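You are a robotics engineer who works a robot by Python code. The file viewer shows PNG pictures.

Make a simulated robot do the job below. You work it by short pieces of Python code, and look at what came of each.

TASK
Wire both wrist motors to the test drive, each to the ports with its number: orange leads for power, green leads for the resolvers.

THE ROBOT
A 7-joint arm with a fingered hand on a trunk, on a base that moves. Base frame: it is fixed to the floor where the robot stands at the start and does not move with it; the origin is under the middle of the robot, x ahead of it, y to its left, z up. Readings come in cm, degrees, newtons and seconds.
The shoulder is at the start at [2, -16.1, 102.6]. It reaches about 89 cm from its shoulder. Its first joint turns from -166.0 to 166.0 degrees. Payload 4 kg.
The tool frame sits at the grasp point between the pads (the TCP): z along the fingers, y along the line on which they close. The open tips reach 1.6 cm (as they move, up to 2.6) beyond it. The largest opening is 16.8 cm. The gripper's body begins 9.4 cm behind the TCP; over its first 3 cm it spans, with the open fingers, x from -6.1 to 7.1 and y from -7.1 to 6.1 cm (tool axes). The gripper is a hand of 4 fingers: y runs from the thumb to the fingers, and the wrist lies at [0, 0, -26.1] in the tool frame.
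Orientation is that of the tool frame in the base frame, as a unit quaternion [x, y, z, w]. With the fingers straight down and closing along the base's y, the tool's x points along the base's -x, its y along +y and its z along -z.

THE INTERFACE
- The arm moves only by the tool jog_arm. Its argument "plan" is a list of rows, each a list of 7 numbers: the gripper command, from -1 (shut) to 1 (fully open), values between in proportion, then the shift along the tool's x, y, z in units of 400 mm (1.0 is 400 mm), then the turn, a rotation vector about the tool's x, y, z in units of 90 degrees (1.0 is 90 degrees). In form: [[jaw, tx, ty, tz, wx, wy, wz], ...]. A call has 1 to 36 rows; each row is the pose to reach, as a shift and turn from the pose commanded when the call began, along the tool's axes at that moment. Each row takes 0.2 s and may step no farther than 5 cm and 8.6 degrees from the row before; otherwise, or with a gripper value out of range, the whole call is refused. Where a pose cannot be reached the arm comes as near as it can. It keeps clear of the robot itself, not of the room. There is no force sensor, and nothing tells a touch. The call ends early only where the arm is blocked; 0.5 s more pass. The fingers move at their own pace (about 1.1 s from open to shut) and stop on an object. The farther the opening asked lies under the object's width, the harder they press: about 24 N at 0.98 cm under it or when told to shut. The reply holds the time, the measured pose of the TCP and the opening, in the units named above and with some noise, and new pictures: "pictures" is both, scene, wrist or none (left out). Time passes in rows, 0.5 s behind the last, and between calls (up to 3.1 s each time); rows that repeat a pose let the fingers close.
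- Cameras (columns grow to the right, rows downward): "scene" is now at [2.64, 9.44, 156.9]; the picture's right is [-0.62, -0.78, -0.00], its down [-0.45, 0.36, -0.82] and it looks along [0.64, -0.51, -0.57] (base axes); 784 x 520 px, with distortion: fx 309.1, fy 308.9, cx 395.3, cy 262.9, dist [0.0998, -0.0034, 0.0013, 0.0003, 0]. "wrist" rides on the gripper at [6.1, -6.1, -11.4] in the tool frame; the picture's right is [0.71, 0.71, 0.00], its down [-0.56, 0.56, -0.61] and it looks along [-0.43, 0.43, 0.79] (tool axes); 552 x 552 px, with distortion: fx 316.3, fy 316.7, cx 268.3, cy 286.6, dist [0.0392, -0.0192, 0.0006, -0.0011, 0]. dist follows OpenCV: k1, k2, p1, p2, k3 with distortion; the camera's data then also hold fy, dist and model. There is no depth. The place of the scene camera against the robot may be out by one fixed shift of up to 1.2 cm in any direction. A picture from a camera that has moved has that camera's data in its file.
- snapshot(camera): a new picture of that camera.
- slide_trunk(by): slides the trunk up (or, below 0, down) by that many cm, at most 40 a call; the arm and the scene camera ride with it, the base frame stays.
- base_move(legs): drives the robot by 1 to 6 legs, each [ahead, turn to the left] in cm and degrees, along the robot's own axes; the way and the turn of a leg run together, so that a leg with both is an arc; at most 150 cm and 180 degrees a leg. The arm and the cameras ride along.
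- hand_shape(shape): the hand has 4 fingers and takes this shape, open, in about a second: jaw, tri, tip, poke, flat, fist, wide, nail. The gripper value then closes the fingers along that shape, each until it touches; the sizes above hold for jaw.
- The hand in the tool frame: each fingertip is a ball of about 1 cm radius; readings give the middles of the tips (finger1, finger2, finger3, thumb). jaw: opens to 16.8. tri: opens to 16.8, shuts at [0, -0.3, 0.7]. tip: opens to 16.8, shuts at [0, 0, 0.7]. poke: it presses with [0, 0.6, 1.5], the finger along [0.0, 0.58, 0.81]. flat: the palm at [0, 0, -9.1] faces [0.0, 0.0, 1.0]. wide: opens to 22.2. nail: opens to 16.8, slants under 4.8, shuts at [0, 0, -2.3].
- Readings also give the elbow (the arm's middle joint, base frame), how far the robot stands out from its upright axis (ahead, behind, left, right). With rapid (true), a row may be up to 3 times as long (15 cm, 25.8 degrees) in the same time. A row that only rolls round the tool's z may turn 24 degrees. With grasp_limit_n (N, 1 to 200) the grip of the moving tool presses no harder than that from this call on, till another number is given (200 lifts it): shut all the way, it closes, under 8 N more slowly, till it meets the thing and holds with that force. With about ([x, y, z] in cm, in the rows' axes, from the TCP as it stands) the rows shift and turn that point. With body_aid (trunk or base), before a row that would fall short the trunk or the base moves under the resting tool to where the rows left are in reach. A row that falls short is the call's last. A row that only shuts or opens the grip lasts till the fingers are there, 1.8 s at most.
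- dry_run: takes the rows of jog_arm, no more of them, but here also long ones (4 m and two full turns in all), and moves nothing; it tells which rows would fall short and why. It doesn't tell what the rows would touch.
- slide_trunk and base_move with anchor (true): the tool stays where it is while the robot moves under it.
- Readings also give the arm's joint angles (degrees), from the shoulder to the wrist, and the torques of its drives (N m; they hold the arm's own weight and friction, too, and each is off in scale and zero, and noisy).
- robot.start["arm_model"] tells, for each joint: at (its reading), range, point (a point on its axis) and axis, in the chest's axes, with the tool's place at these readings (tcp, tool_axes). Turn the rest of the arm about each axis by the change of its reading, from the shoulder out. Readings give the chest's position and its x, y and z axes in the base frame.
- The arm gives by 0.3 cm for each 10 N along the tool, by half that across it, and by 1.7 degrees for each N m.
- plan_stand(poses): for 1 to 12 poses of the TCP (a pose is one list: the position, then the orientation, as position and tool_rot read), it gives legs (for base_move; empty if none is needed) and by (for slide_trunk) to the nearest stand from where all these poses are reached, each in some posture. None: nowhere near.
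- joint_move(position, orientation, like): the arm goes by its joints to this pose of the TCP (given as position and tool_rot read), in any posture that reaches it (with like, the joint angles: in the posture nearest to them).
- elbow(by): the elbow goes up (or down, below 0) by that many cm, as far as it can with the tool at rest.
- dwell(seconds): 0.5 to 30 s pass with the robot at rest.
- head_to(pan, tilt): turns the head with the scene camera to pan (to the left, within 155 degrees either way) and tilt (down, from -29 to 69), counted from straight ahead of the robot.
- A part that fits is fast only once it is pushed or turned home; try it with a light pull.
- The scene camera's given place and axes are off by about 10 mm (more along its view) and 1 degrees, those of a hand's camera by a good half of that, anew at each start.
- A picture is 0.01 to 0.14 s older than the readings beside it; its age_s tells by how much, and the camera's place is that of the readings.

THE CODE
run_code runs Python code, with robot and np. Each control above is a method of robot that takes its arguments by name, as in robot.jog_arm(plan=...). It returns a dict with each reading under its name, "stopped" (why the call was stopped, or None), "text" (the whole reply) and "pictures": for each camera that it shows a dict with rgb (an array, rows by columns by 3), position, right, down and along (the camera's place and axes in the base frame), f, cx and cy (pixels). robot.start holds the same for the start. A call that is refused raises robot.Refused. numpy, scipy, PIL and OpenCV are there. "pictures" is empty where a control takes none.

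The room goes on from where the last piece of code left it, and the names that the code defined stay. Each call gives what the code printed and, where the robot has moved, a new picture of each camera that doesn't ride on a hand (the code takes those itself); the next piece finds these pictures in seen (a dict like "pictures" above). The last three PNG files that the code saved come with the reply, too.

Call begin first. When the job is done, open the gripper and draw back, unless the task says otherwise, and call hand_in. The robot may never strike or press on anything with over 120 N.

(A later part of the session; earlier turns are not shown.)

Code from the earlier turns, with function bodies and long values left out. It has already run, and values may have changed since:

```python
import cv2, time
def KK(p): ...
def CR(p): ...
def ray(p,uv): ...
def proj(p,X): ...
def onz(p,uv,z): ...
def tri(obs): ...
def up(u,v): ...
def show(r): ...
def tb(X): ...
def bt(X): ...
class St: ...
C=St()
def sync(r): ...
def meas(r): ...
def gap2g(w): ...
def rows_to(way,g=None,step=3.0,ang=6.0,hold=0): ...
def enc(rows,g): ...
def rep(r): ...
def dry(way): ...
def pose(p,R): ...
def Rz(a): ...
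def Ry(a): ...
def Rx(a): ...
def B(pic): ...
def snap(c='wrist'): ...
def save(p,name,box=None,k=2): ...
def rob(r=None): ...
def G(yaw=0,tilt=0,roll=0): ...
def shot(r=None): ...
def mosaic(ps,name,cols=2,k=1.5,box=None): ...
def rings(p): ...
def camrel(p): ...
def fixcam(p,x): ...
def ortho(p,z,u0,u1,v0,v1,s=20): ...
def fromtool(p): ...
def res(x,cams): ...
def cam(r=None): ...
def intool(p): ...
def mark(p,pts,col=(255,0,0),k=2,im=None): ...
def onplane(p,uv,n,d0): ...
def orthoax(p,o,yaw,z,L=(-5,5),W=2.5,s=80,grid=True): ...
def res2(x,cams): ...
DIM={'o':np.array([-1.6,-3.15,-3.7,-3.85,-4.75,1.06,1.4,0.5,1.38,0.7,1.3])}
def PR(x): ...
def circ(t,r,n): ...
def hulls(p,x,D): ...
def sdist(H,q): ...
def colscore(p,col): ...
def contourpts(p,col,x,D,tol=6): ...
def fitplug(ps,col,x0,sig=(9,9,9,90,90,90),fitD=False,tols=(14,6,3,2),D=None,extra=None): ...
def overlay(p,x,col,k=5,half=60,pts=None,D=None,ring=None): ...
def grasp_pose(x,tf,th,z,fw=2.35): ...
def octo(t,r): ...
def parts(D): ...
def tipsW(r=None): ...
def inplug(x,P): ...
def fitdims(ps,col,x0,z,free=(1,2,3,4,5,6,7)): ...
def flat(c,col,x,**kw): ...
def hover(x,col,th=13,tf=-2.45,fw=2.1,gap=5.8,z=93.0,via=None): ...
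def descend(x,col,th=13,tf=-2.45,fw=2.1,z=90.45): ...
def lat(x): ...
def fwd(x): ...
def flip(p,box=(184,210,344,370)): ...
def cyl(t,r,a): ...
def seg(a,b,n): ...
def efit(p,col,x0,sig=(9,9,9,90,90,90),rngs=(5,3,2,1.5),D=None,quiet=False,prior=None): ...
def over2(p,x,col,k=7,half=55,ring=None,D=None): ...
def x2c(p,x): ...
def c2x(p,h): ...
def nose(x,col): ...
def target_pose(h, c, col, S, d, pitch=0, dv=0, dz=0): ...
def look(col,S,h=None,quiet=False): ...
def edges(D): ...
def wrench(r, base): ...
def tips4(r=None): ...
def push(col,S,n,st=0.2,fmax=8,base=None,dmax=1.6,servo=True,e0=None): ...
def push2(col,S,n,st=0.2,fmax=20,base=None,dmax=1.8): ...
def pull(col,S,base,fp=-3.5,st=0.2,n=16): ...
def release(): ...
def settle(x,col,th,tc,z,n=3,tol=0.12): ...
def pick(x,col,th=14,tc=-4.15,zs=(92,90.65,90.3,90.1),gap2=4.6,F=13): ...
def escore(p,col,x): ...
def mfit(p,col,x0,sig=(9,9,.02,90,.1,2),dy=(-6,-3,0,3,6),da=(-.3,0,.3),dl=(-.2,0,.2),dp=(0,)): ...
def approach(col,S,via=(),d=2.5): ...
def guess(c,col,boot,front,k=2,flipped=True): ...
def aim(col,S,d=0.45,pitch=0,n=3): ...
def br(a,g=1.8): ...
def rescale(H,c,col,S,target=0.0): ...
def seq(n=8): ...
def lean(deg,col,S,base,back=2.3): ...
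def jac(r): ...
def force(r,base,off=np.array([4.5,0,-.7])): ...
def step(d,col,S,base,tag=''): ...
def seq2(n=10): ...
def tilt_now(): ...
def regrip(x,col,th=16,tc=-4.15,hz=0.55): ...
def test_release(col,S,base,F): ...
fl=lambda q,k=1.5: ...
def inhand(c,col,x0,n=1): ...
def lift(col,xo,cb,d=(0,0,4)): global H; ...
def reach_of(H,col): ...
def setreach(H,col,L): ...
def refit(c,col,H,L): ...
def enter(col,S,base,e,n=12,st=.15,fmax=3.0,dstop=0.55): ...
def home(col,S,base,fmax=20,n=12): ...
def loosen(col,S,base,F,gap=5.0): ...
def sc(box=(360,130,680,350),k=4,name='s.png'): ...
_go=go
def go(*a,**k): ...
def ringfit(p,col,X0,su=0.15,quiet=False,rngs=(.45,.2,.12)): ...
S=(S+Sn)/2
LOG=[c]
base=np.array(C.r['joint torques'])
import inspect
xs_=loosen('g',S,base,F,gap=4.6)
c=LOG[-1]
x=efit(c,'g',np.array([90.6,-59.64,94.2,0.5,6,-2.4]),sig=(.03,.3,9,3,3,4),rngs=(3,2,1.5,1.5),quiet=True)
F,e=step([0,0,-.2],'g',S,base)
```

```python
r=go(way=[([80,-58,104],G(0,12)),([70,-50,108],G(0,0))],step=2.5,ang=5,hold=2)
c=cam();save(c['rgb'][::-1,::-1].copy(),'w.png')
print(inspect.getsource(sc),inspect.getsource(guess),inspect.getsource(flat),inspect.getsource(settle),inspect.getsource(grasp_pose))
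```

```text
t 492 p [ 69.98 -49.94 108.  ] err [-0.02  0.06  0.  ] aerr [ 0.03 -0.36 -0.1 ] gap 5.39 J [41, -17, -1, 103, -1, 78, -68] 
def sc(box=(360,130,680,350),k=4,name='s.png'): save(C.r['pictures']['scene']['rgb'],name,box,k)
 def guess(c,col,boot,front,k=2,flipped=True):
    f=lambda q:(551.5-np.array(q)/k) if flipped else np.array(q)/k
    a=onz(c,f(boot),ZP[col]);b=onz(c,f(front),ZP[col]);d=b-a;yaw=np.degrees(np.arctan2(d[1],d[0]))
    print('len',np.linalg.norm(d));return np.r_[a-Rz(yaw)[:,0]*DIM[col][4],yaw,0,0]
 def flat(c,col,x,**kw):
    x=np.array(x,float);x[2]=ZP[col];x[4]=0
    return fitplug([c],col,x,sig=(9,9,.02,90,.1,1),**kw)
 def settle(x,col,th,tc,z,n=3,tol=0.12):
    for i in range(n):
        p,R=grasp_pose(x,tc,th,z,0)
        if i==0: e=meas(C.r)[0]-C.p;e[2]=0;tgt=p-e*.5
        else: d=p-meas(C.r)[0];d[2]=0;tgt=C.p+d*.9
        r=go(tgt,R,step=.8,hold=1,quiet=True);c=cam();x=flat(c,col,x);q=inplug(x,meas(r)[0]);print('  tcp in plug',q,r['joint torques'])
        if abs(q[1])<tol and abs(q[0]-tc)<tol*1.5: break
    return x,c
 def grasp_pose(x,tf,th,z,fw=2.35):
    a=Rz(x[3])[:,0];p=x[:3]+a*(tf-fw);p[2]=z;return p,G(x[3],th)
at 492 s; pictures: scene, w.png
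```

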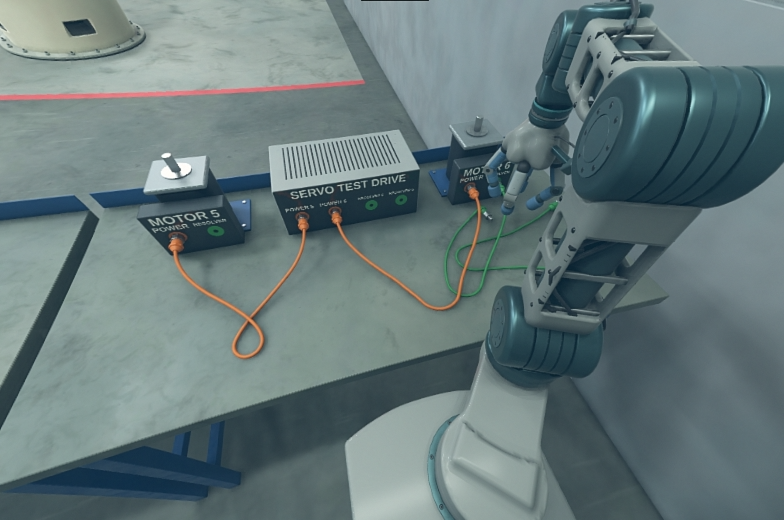

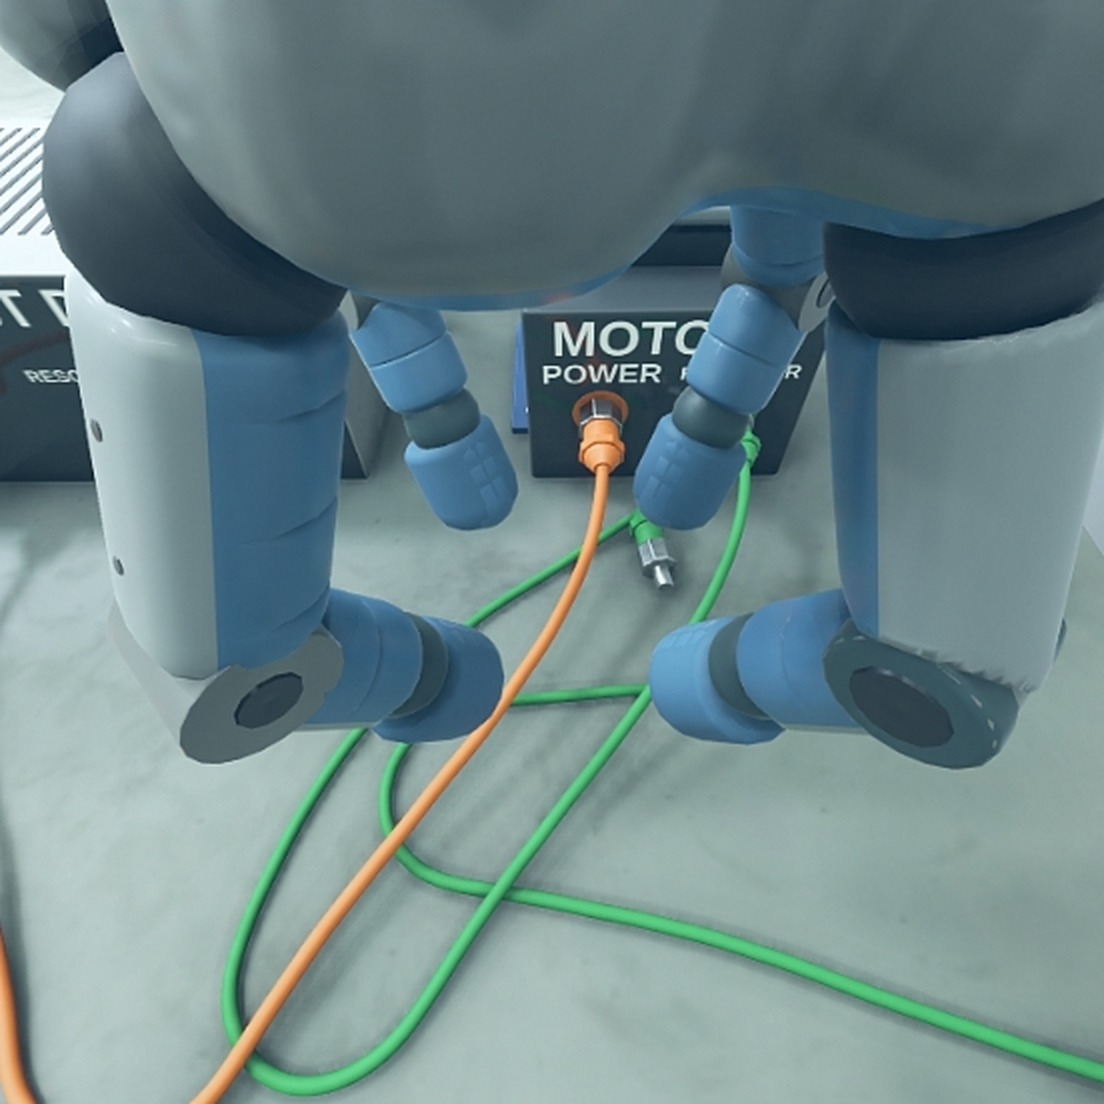

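```python
for nm,q in dict(boot=(634,515),nose=(665,585),c1=(590,543),c2=(540,575),c3=(480,615),c4=(355,738),c5=(280,850),c6=(235,970),c7=(310,1083),B1=(520,698),B2=(385,790),B3=(440,880),oL=(5,1000),oR=(215,1095)).items():
    print(nm,onz(c,fl(q,2),88.4))
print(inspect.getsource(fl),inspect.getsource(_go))
```

```text
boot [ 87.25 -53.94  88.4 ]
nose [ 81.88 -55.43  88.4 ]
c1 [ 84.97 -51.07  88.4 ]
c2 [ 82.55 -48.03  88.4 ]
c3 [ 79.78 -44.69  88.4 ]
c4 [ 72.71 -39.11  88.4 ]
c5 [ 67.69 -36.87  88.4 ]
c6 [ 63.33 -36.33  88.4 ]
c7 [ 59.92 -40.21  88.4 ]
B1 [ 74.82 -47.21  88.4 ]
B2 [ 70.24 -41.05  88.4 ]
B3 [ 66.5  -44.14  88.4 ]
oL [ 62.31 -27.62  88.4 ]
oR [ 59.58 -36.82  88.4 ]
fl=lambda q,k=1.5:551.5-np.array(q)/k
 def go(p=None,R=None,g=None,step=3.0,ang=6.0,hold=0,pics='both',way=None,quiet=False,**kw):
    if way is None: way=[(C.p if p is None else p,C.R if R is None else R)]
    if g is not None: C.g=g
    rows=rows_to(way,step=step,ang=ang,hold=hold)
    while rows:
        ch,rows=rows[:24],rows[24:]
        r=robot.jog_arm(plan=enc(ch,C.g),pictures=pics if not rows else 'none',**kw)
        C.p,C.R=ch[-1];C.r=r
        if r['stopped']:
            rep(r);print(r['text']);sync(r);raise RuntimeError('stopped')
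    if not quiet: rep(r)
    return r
at 492 s; pictures: none, as the robot has not moved
```

```python
r=go(way=[([75,-44,101],G(-25,3)),([78.6,-43.4,94],G(-44,3))],g=gap2g(3.6),step=2,ang=5,hold=2,grasp_limit_n=200)
c=cam();im=c['rgb'].copy()
for P in ([78.6,-43.4,88.4],):
    uv=proj(c,np.array(P));cv2.circle(im,tuple(np.round(uv).astype(int).ravel().tolist()),2,(255,0,255),-1)
save(im[::-1,::-1].copy(),'w.png')
```

```text
t 495 p [ 78.8  -43.15  94.18] err [0.2  0.25 0.18] aerr [-0.23  0.16  0.15] gap 3.53 J [25, -11, 16, 110, 3, 51, -17]
at 495 s; pictures: scene, w.png
```

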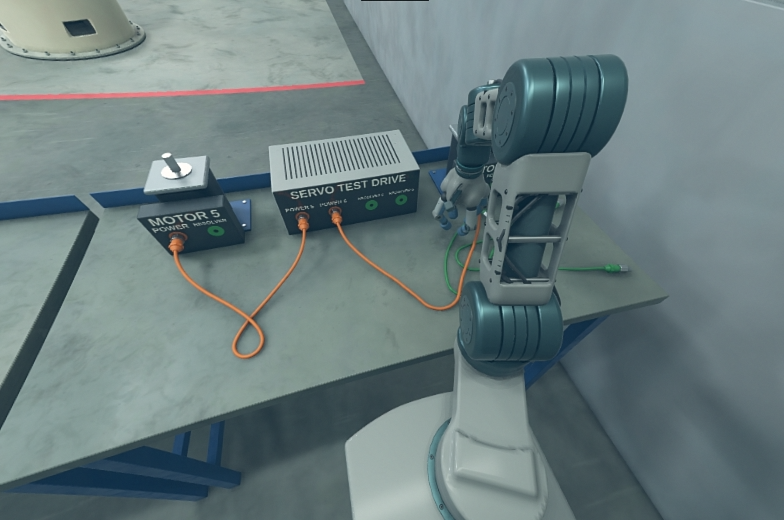

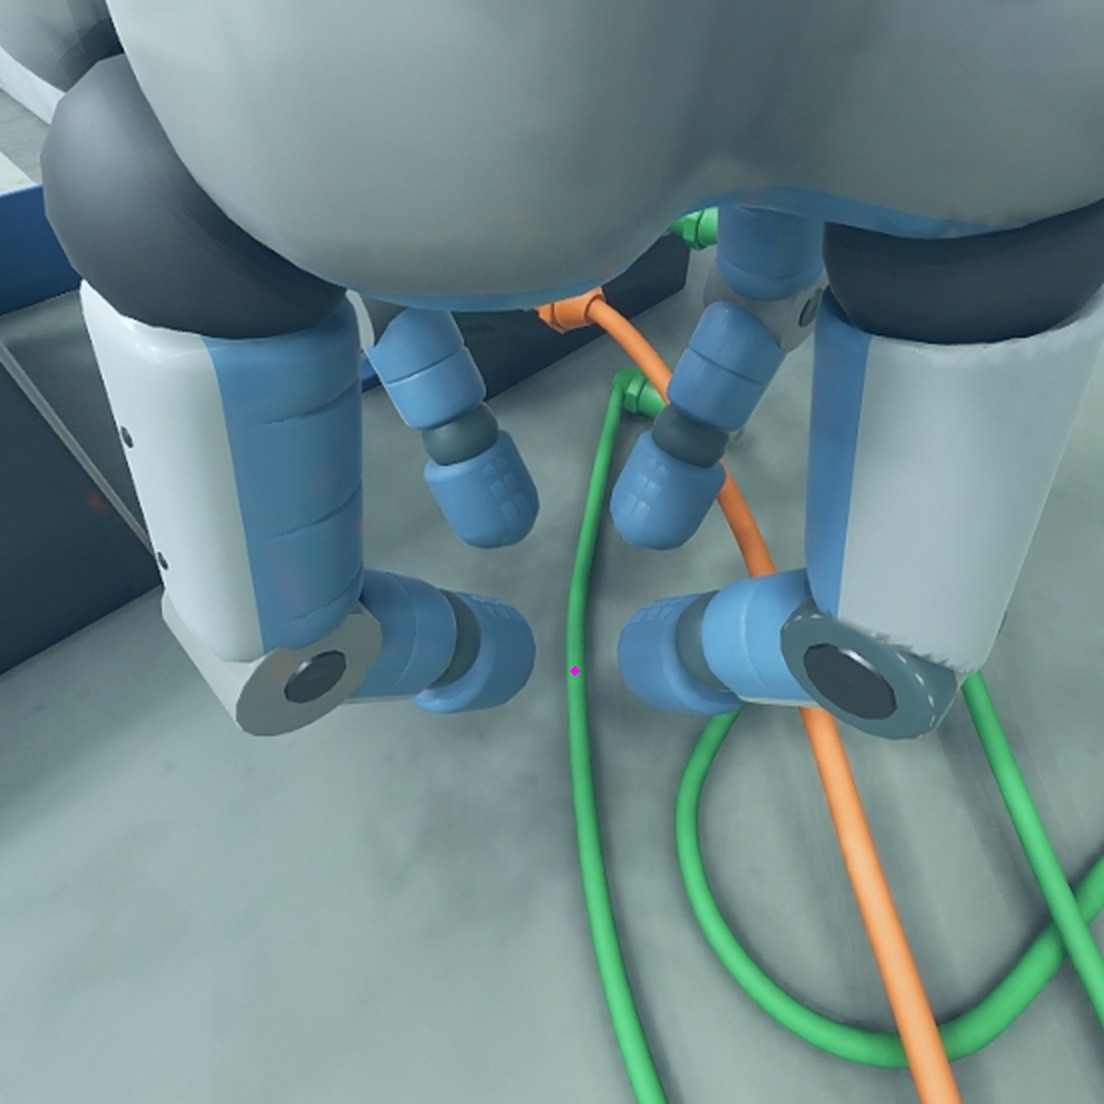

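```python
r=go([78.5,-43.5,90.4],step=1,hold=1,quiet=True,pics='none')
r=go([78.5,-43.5,89.9],g=-1,hold=6,grasp_limit_n=8);print(tips4());ca=cam()
r=go(way=[([78.3,-43,90.25],C.R),([78,-34,90.25],G(-60,3))],step=1.2,ang=4,hold=1);print(tips4());cb=cam()
mosaic([ca['rgb'][::-1,::-1],cb['rgb'][::-1,::-1]],'w.png',k=1.4)
```

```text
t 498 p [ 78.53 -43.33  90.18] err [0.03 0.17 0.28] aerr [-0.07  0.18  0.22] gap 0.0 J [25, -11, 21, 113, 2, 44, -17] 
[ 1.27  1.08 -1.1  -1.04]
t 500 p [ 78.32 -33.88  90.33] err [0.32 0.12 0.08] aerr [-0.21 -0.41  0.06] gap 0.0 J [14, -11, 16, 119, 4, 42, 10] 
[ 1.08  0.97 -1.1  -0.96]
at 501 s; pictures: scene, w.png
```

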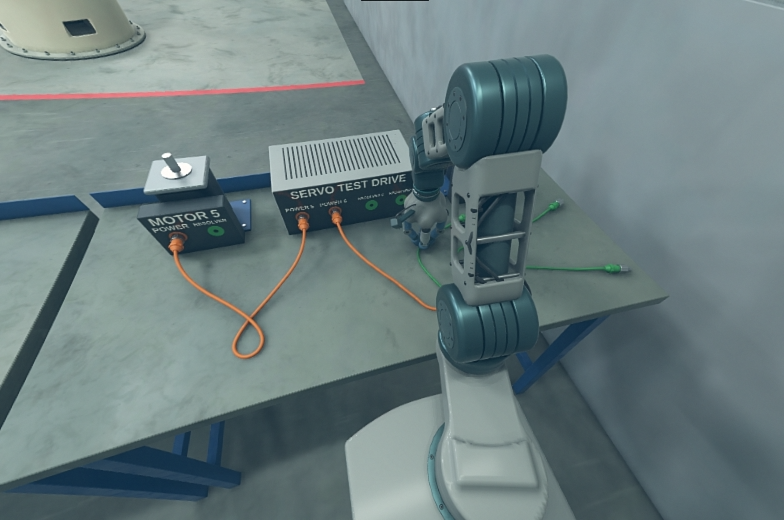

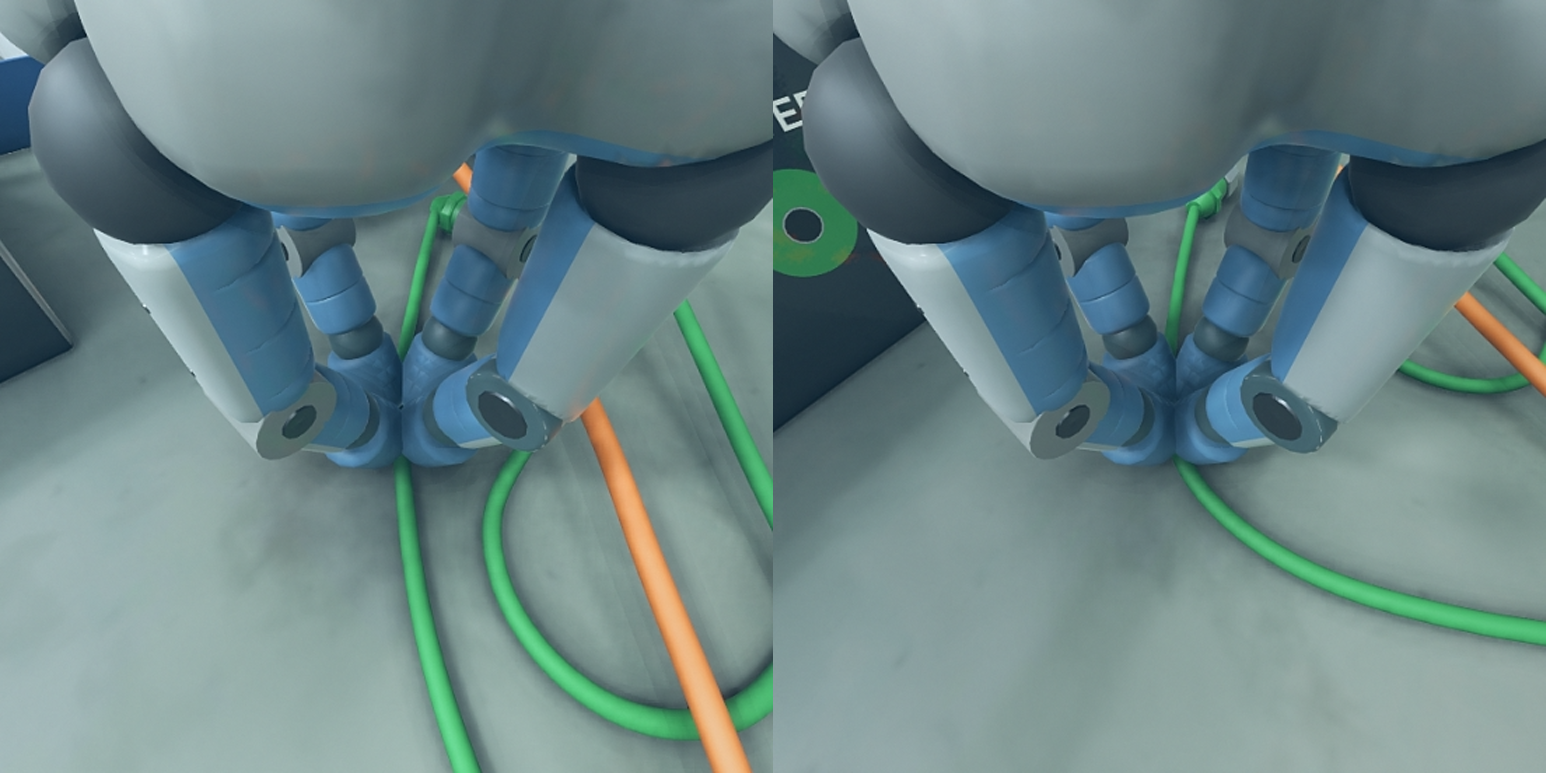

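```python
r=go(way=[([76,-27,90.2],G(-62,3)),([72,-26.5,90.2],G(-50,3)),([66.5,-28.5,90.2],G(-35,3))],step=1.2,ang=4,hold=1);print(tips4());ca=cam()
r=go(g=gap2g(3.0),hold=2,grasp_limit_n=200,quiet=True,pics='none')
r=go(way=[(C.p+[0,0,4],C.R),([72,-34,101],G(-35,5))],g=gap2g(5.2),step=2,hold=2);c=cam()
save(c['rgb'][::-1,::-1].copy(),'w.png')
```

```text
t 504 p [ 66.74 -28.41  90.21] err [0.24 0.09 0.01] aerr [ 0.   -0.12  0.11] gap 0.0 J [16, -25, -4, 147, 3, 35, -2] 
[ 1.08  0.97 -1.1  -0.96]
t 508 p [ 72.2  -33.95 101.05] err [0.2  0.05 0.05] aerr [ 0.1   0.01 -0.14] gap 5.25 J [21, -22, -8, 125, 5, 59, -14]
at 508 s; pictures: scene, w.png
```

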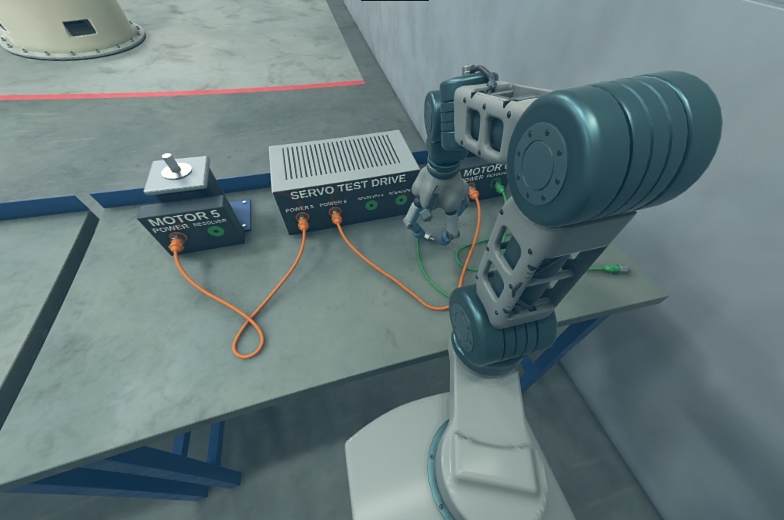

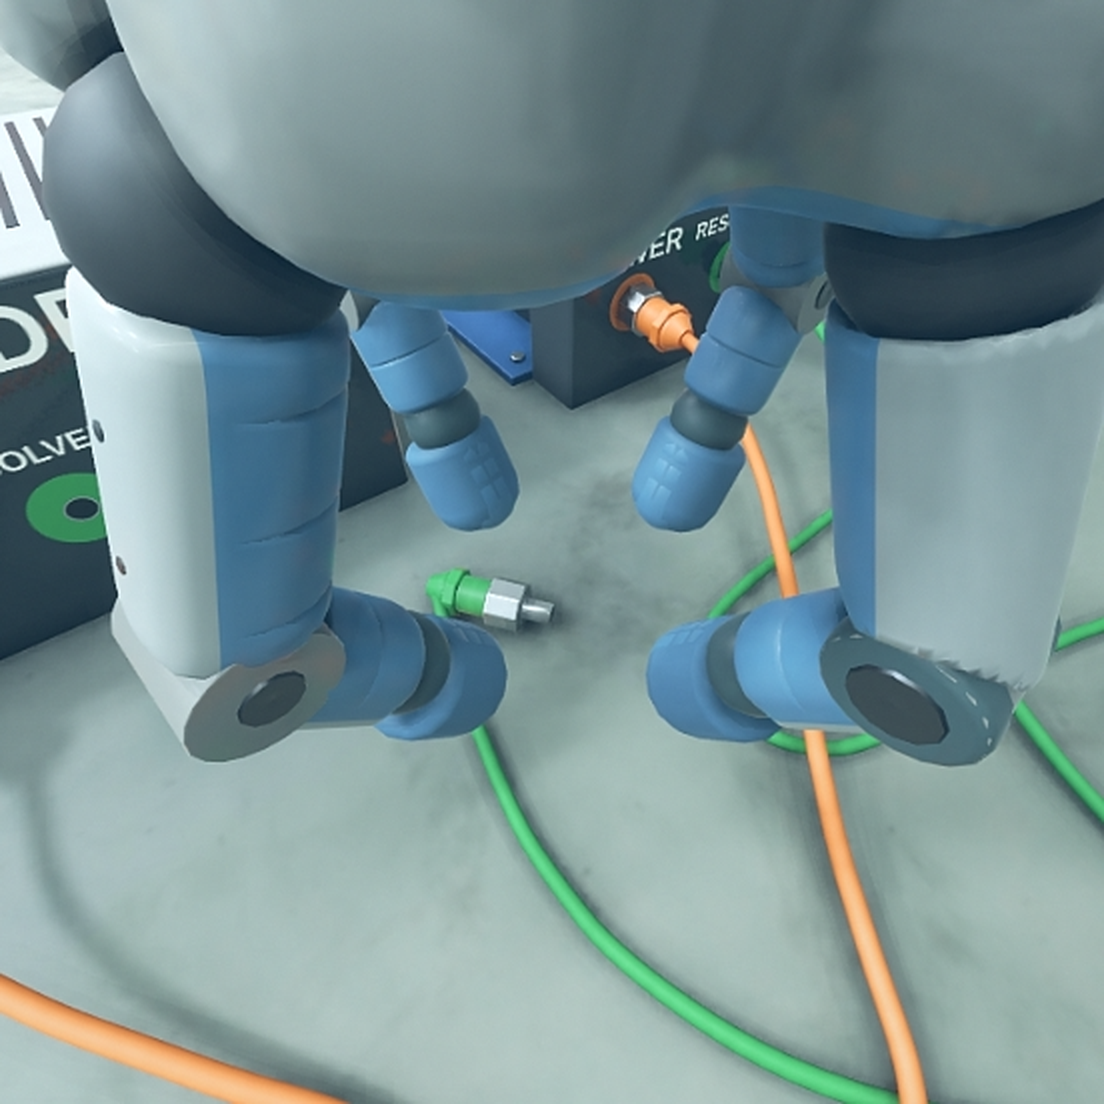

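```python
x=flat(c,'g',guess(c,'g',(428,586),(524,607)));print(x,DIM['g'])
print([j['range'] for j in robot.start['arm_model']['joints']] if 'joints' in robot.start['arm_model'] else robot.start['arm_model'])
for q in [(440,612),(480,735),(540,865),(640,980),(850,1090)]: print(onz(c,fl(q,2),88.4))
mosaic([over2(c,x,'g')],'w3.png',cols=1,k=1)
```

```text
len 4.6317993050826995
fit [  79.29  -36.16   89.05 -139.09    0.     -0.02] n [67] rms px 0.94 
[  79.29  -36.16   89.05 -139.09    0.     -0.02] [-1.56 -3.03 -3.57 -3.81 -4.72  0.83  1.12  0.38  1.11  0.5   1.25]
{'at': [103.92, -47.66, 1.55, 81.22, -0.09, 97.23, -146.18], 'range': [[-164.0, 164.0], [-135.0, 135.0], [-84.0, 118.0], [2.0, 147.0], [-84.0, 84.0], [-115.0, 115.0], [-172.0, 172.0]], 'point': [[6.0, 0.01, -15.97], [2.01, -16.1, -7.97], [2.01, -16.1, 0.01], [4.4, -19.68, 26.13], [15.81, -36.75, 32.36], [19.94, -42.92, 33.3], [19.94, -42.93, 26.3]], 'axis': [[0.0, -0.0001, -1.0], [0.0, -0.0001, -1.0], [0.8316, 0.5554, -0.0001], [0.8316, 0.5554, -0.0001], [0.0699, -0.1048, -0.992], [0.8307, 0.5568, -0.0003], [-0.0002, -0.0003, -1.0]], 'slides': [False, False, False, False, False, False, False], 'tcp': [19.94, -42.93, 7.22], 'tool_axes': [[-1.0, -0.0002, 0.0002], [-0.0002, 1.0, -0.0003], [-0.0002, -0.0003, -1.0]]}
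[ 81.38 -33.23  88.4 ]
[ 75.19 -31.81  88.4 ]
[ 69.96 -31.2   88.4 ]
[ 65.54 -31.96  88.4 ]
[ 60.27 -35.17  88.4 ]
at 508 s; pictures: w3.png
```

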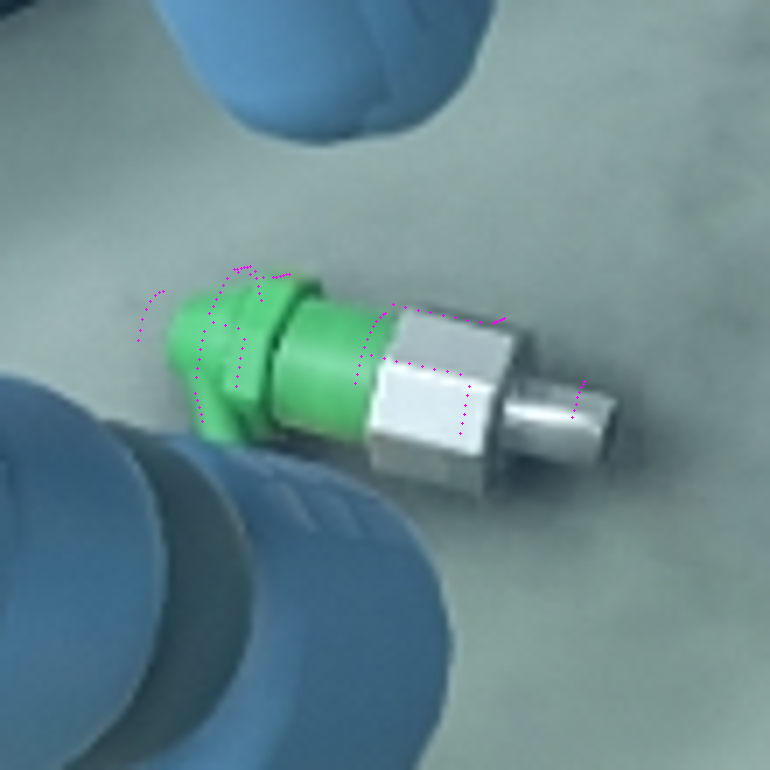

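```python
x=mfit(c,'g',x+np.r_[Rz(x[3])[:,0]*.4,0,0,0]);xg=x.copy()
P=x[:3]-Rz(x[3])[:,0]*3.4
def pusher(yaw,P,ra=3.6,lo=2.9,z=90.1):
    p=P+Rz(yaw)[:,0]*ra-Rz(yaw)[:,1]*lo;p[2]=z;return p
p0=pusher(x[3],P,lo=3.3);print(P,p0)
r=go(p0+[0,0,3.5],G(-25,10),g=-1,step=2,hold=3,grasp_limit_n=8);c=cam();save(c['rgb'][::-1,::-1].copy(),'w.png')
```

```text
mfit [  78.96  -36.33   89.05 -141.14    0.01   -0.54] score [2648, 2648, 2648, 2648, 2648, 2648]
[ 81.61 -34.2   89.05] [ 76.74 -33.88  90.1 ]
t 510 p [ 76.95 -33.87  93.67] err [0.21 0.01 0.07] aerr [ 0.16 -0.18 -0.3 ] gap 0.0 J [21, -24, 5, 128, 6, 38, -21]
at 510 s; pictures: scene, w.png
```

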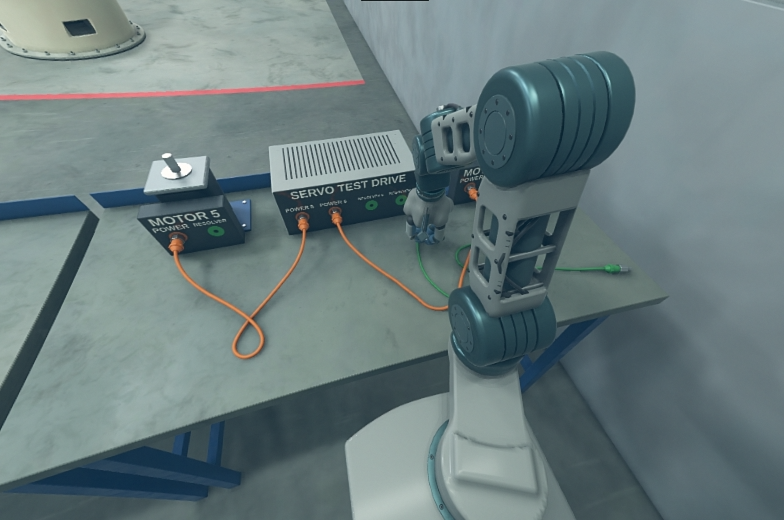

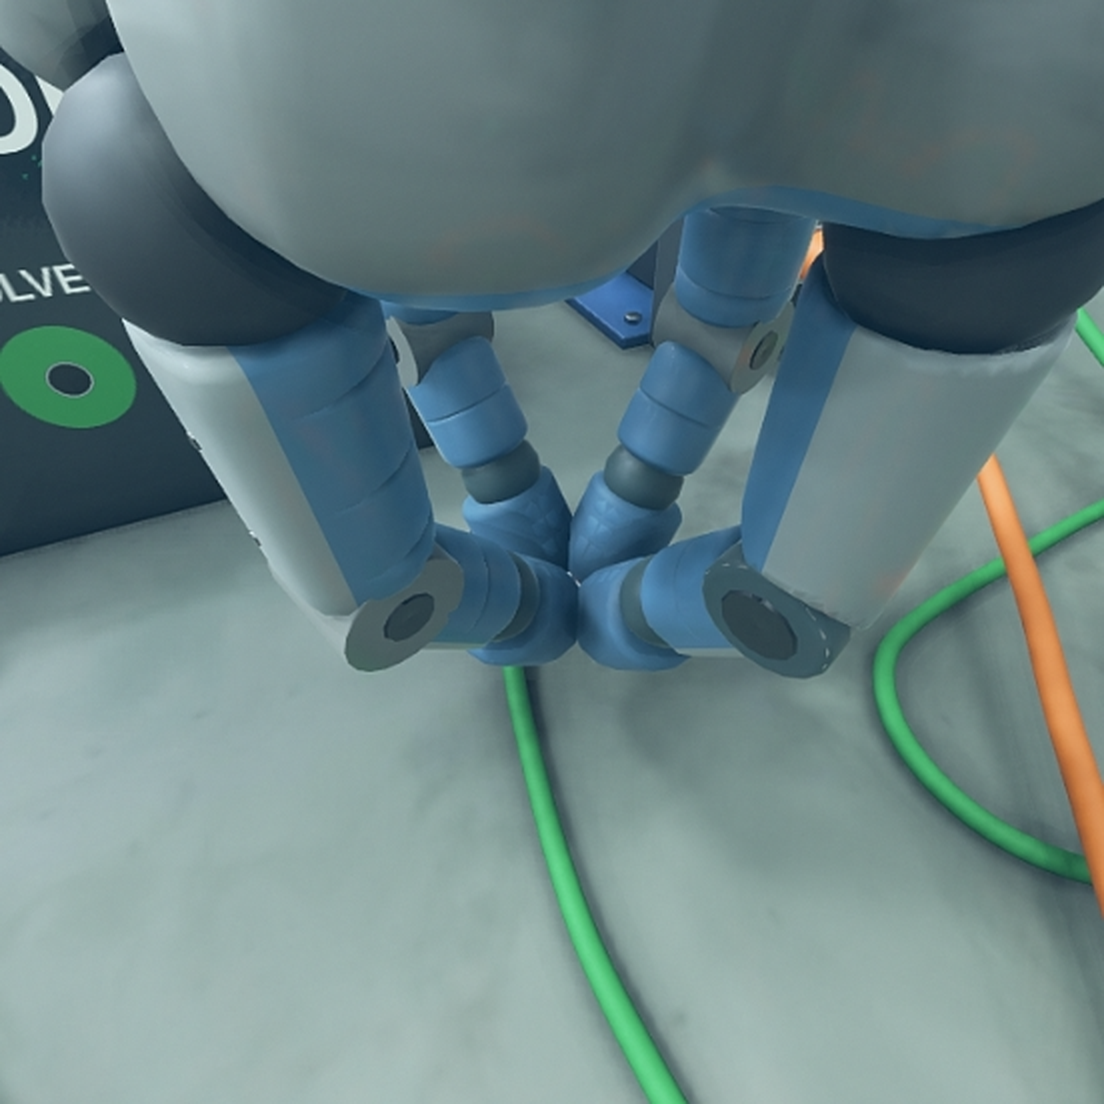

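```python
r=go(way=[([75.4,-34.8,92],C.R),([75.4,-34.8,90.05],C.R)],step=1,hold=1,quiet=True,pics='none')
r=go(way=[(pusher(y,P,z=90.05),C.R) for y in (-130,-115,-100,-85,-70)],step=.8,hold=1);ca=cam()
r=go(way=[(pusher(y,P,z=90.05),C.R) for y in (-55,-40,-25)],step=.8,hold=1);cb=cam()
mosaic([ca['rgb'][::-1,::-1],cb['rgb'][::-1,::-1]],'w.png',k=1.4)
```

```text
t 514 p [ 80.23 -38.38  90.13] err [0.11 0.19 0.08] aerr [ 0.21 -0.08 -0.3 ] gap 0.0 J [25, -20, 17, 120, 4, 33, -27] 
t 516 p [ 83.83 -38.21  90.05] err [0.19 0.14 0.  ] aerr [ 0.    0.02 -0.32] gap 0.0 J [23, -19, 23, 111, 4, 37, -27]
at 516 s; pictures: scene, w.png
```

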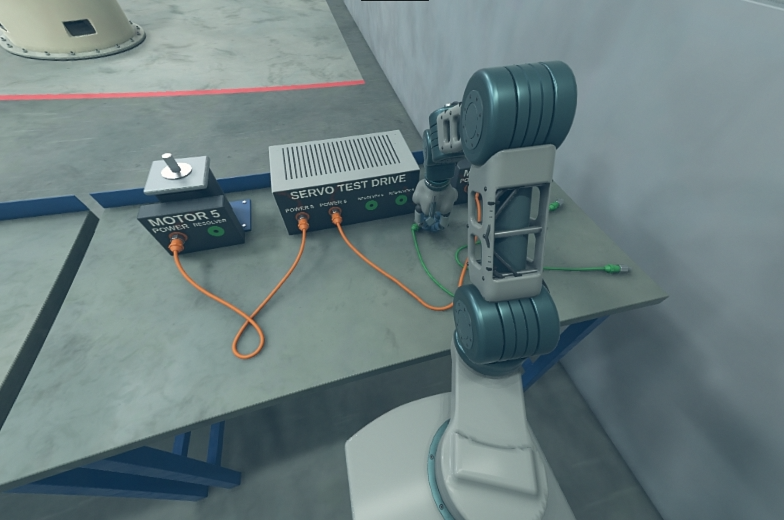

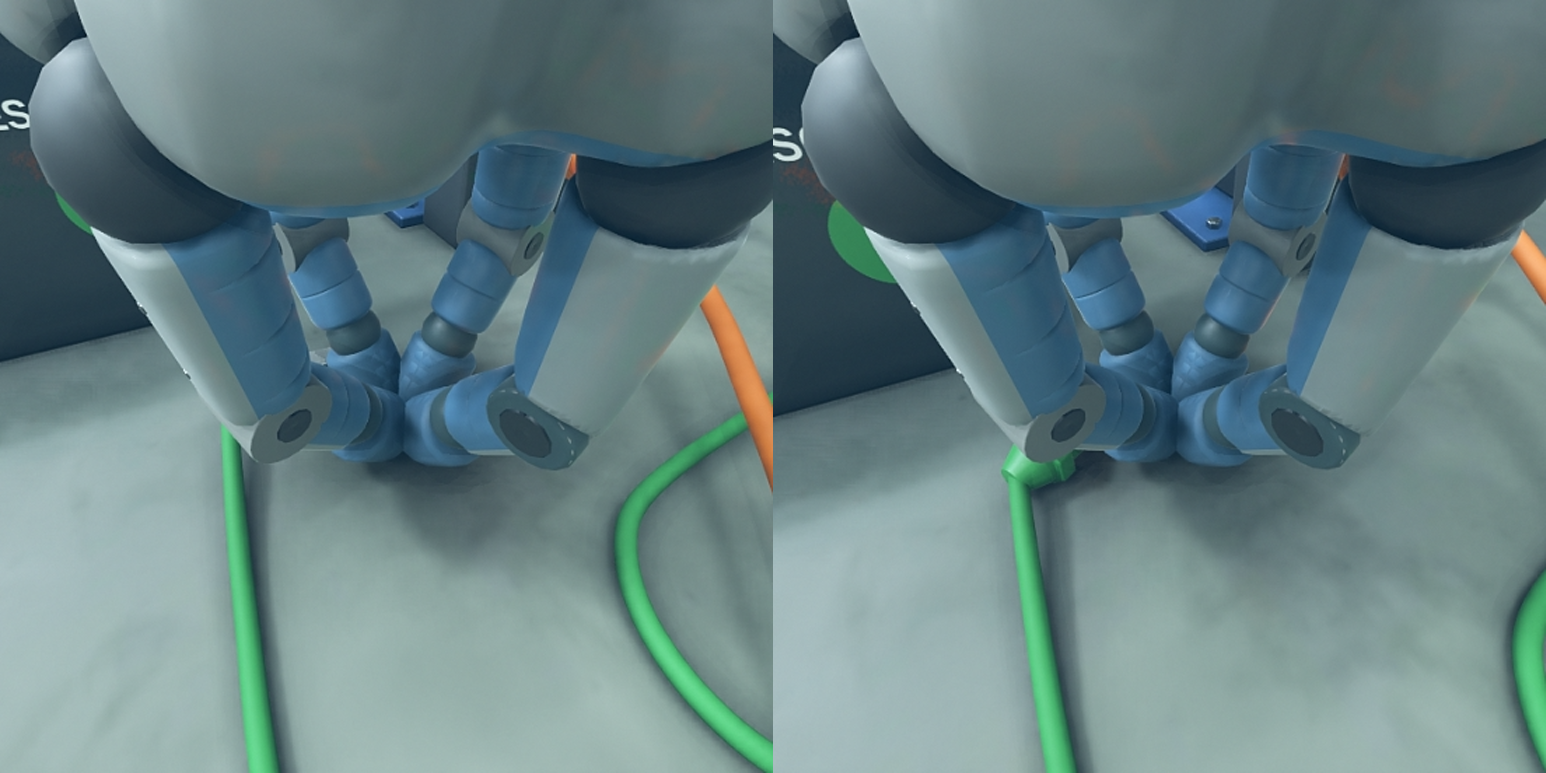

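```python
r=go(way=[(C.p+[-.6,-.4,0.3],C.R),(C.p+[-1.5,-.5,4],C.R)],step=1.5,quiet=True,pics='none')
r=go([80,-35,97],G(-30,9),g=gap2g(5.2),step=2,hold=2,grasp_limit_n=200);c=cam();save(c['rgb'][::-1,::-1].copy(),'w.png')
```

```text
t 518 p [ 79.98 -34.96  97.03] err [-0.02  0.04  0.03] aerr [-0.05 -0.18 -0.03] gap 5.29 J [20, -20, 8, 116, 7, 48, -20]
at 518 s; pictures: scene, w.png
```

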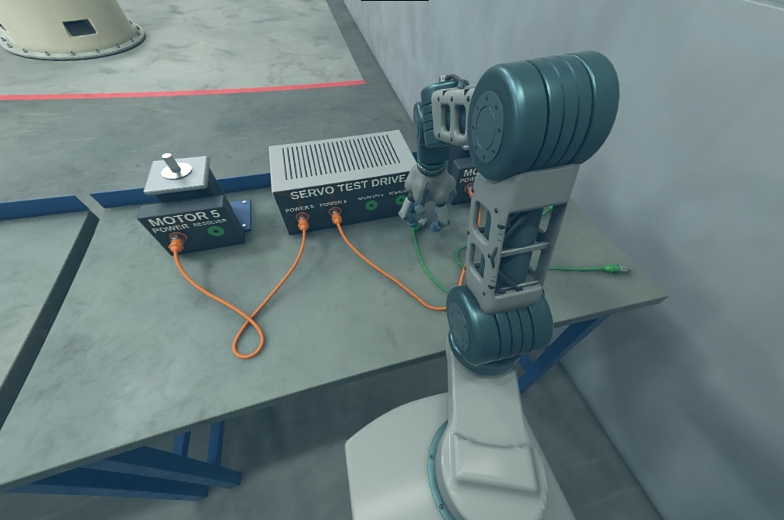

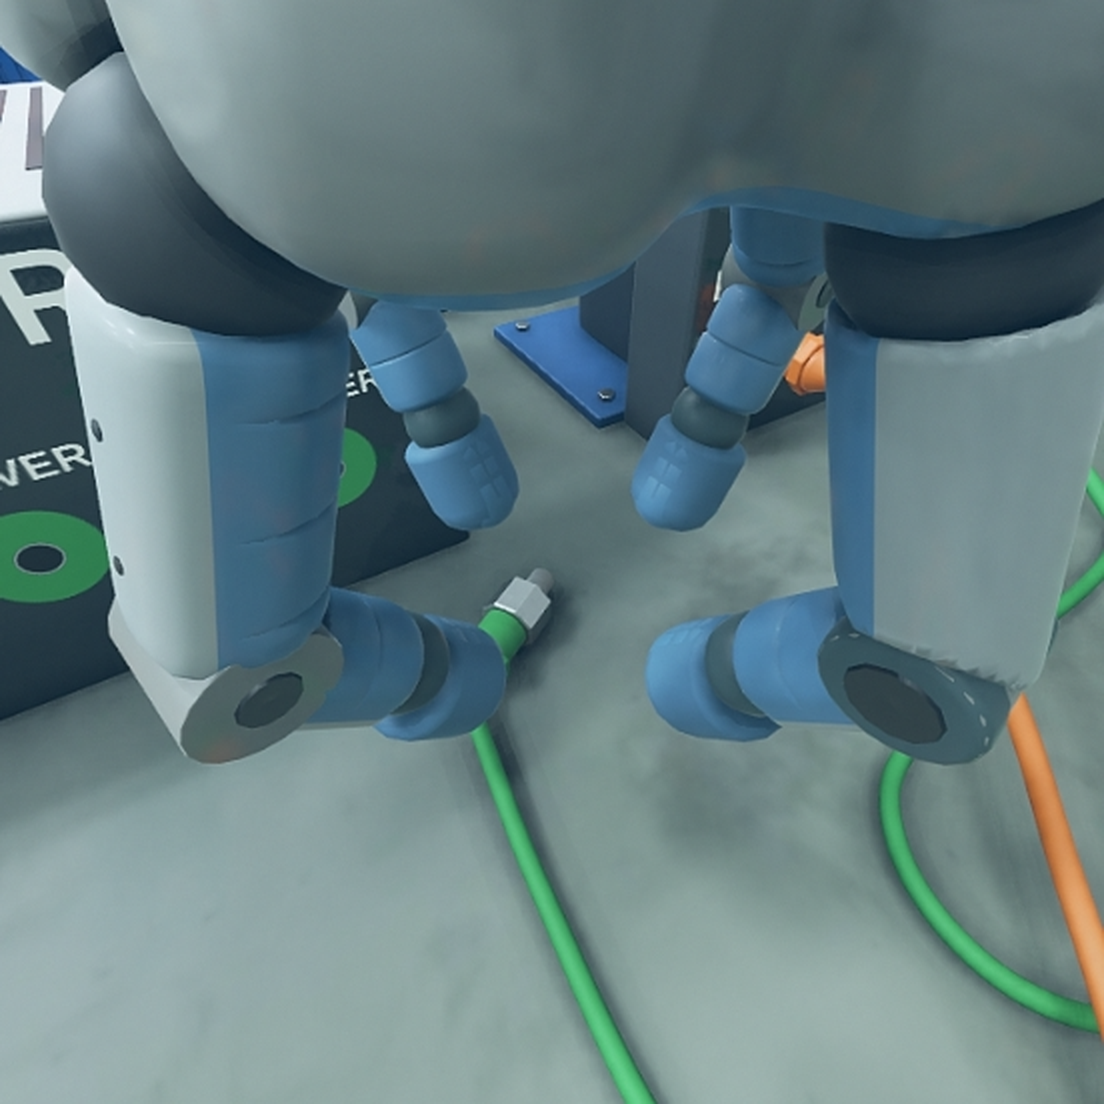

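```python
for q in [(540,578),(520,605),(480,730),(540,865),(640,1095),(468,535)]: print(onz(c,fl(q,2),89.05),onz(c,fl(q,2),88.3))
r=go([80.5,-32,96.5],G(-30,9),step=2,hold=2);c=cam();save(c['rgb'][::-1,::-1].copy(),'w.png')
```

```text
[ 86.24 -37.23  89.05] [ 86.87 -37.55  88.3 ]
[ 85.38 -35.91  89.05] [ 85.97 -36.18  88.3 ]
[ 81.37 -32.47  89.05] [ 81.79 -32.59  88.3 ]
[ 76.9  -32.24  89.05] [ 77.14 -32.36  88.3 ]
[ 71.76 -31.95  89.05] [ 71.79 -32.05  88.3 ]
[ 89.95 -35.75  89.05] [ 90.72 -36.    88.3 ]
t 519 p [ 80.64 -31.94  96.59] err [0.14 0.06 0.09] aerr [-0.09 -0.03 -0.04] gap 5.29 J [17, -21, 9, 116, 8, 47, -17]
at 519 s; pictures: scene, w.png
```

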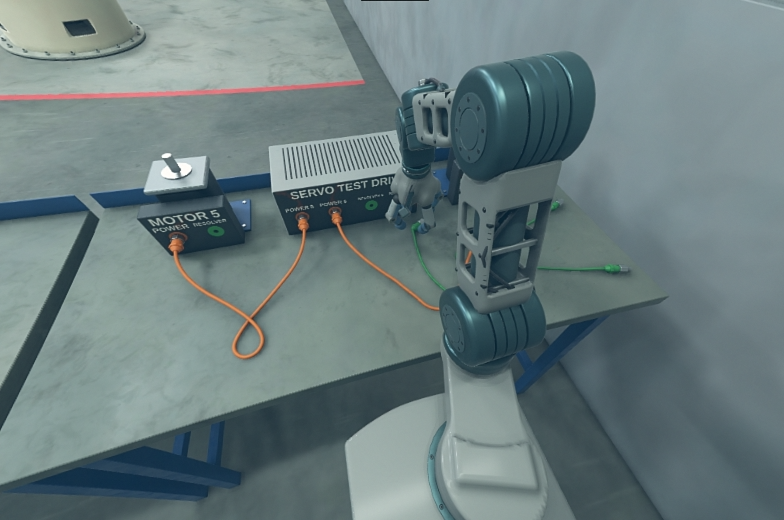

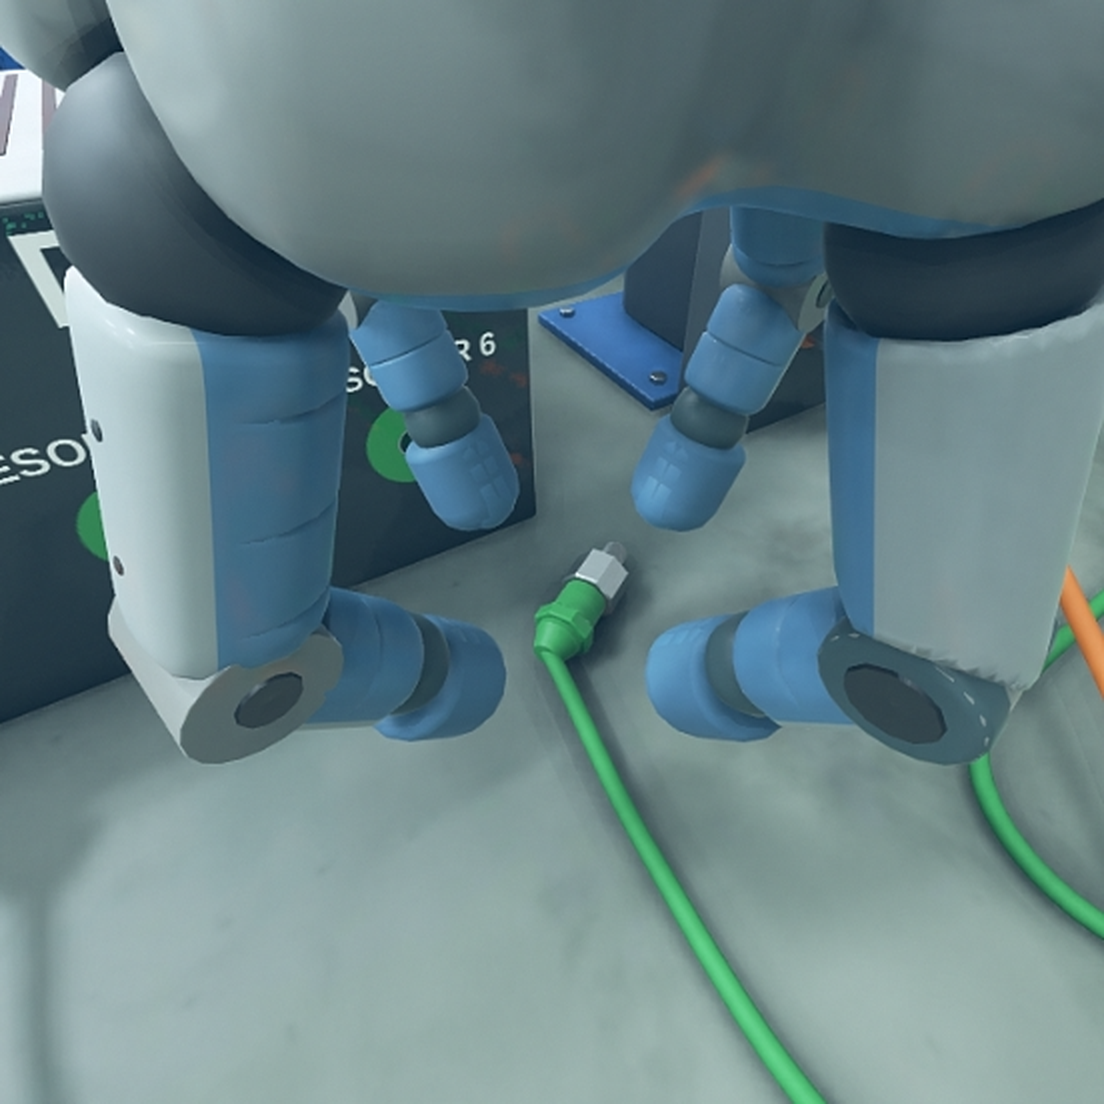

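```python
x=flat(c,'g',guess(c,'g',(543,648),(610,562)));x=mfit(c,'g',x)
B_=x[:3]-Rz(x[3])[:,0]*4.72;print('boot',B_)
def tipsxy(p,yaw,rad=3.6):
    return {k:p[:2]+rad*Rz(yaw+a)[:2,0] for k,a in dict(LF=45,RF=-45,LR=135,RR=-135).items()}
p=np.array([81.6,-34.0,90.3])
for k,t in tipsxy(p,-25,3.8).items(): print(k,t,inplug(x,np.r_[t,89.05]))
```

```text
len 4.91386246321936
fit [ 85.77 -36.39  89.05 -57.72   0.     0.03] n [91] rms px 0.47 
mfit [ 85.67 -36.41  89.05 -57.94   0.02  -1.14] score [2342, 2342, 2345, 2342, 2333, 2343]
boot [ 83.16 -32.4   89.05]
LF [ 85.17 -32.7 ] [-3.4   1.55 -0.  ]
RF [ 82.9  -37.57] [-0.48 -2.96 -0.  ]
LR [ 80.3  -30.43] [-7.91 -1.38  0.  ]
RR [ 78.03 -35.3 ] [-4.99 -5.89  0.  ]
at 519 s; pictures: none, as the robot has not moved
```

```python
r=go([82.1,-33.7,92],G(-25,9),step=1.5,hold=1);ca=cam()
p=meas(r)[0];print([ (k,inplug(x,np.r_[t,89.05])) for k,t in tipsxy(p,-25,3.7).items()])
r=go([82.1,-33.7,90.4],step=.6,hold=1);cb=cam()
r=go([83.5,-32.6,90.3],G(-6,9),step=.4,ang=3,hold=2);c=cam()
mosaic([flip(q,(176,176,376,376)) for q in (ca,cb,c)],'w.png',cols=3,k=2.8)
```

```text
t 520 p [ 82.36 -33.58  92.05] err [0.26 0.12 0.05] aerr [-0.08  0.09 -0.16] gap 5.29 J [19, -20, 18, 114, 5, 40, -22] 
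[('LF', array([-3.38,  2.31, -0.  ])), ('RF', array([-0.53, -2.08, -0.  ])), ('LR', array([-7.77, -0.53,  0.  ])), ('RR', array([-4.92, -4.92,  0.  ]))]
t 521 p [ 82.28 -33.57  90.41] err [0.18 0.13 0.01] aerr [-0.08  0.09 -0.16] gap 5.29 J [19, -20, 20, 115, 5, 37, -22] 
t 523 p [ 83.47 -32.56  90.34] err [-0.03  0.04  0.04] aerr [-0.03 -0.11  0.01] gap 5.29 J [21, -22, 22, 112, 2, 37, -39]
at 523 s; pictures: scene, w.png
```

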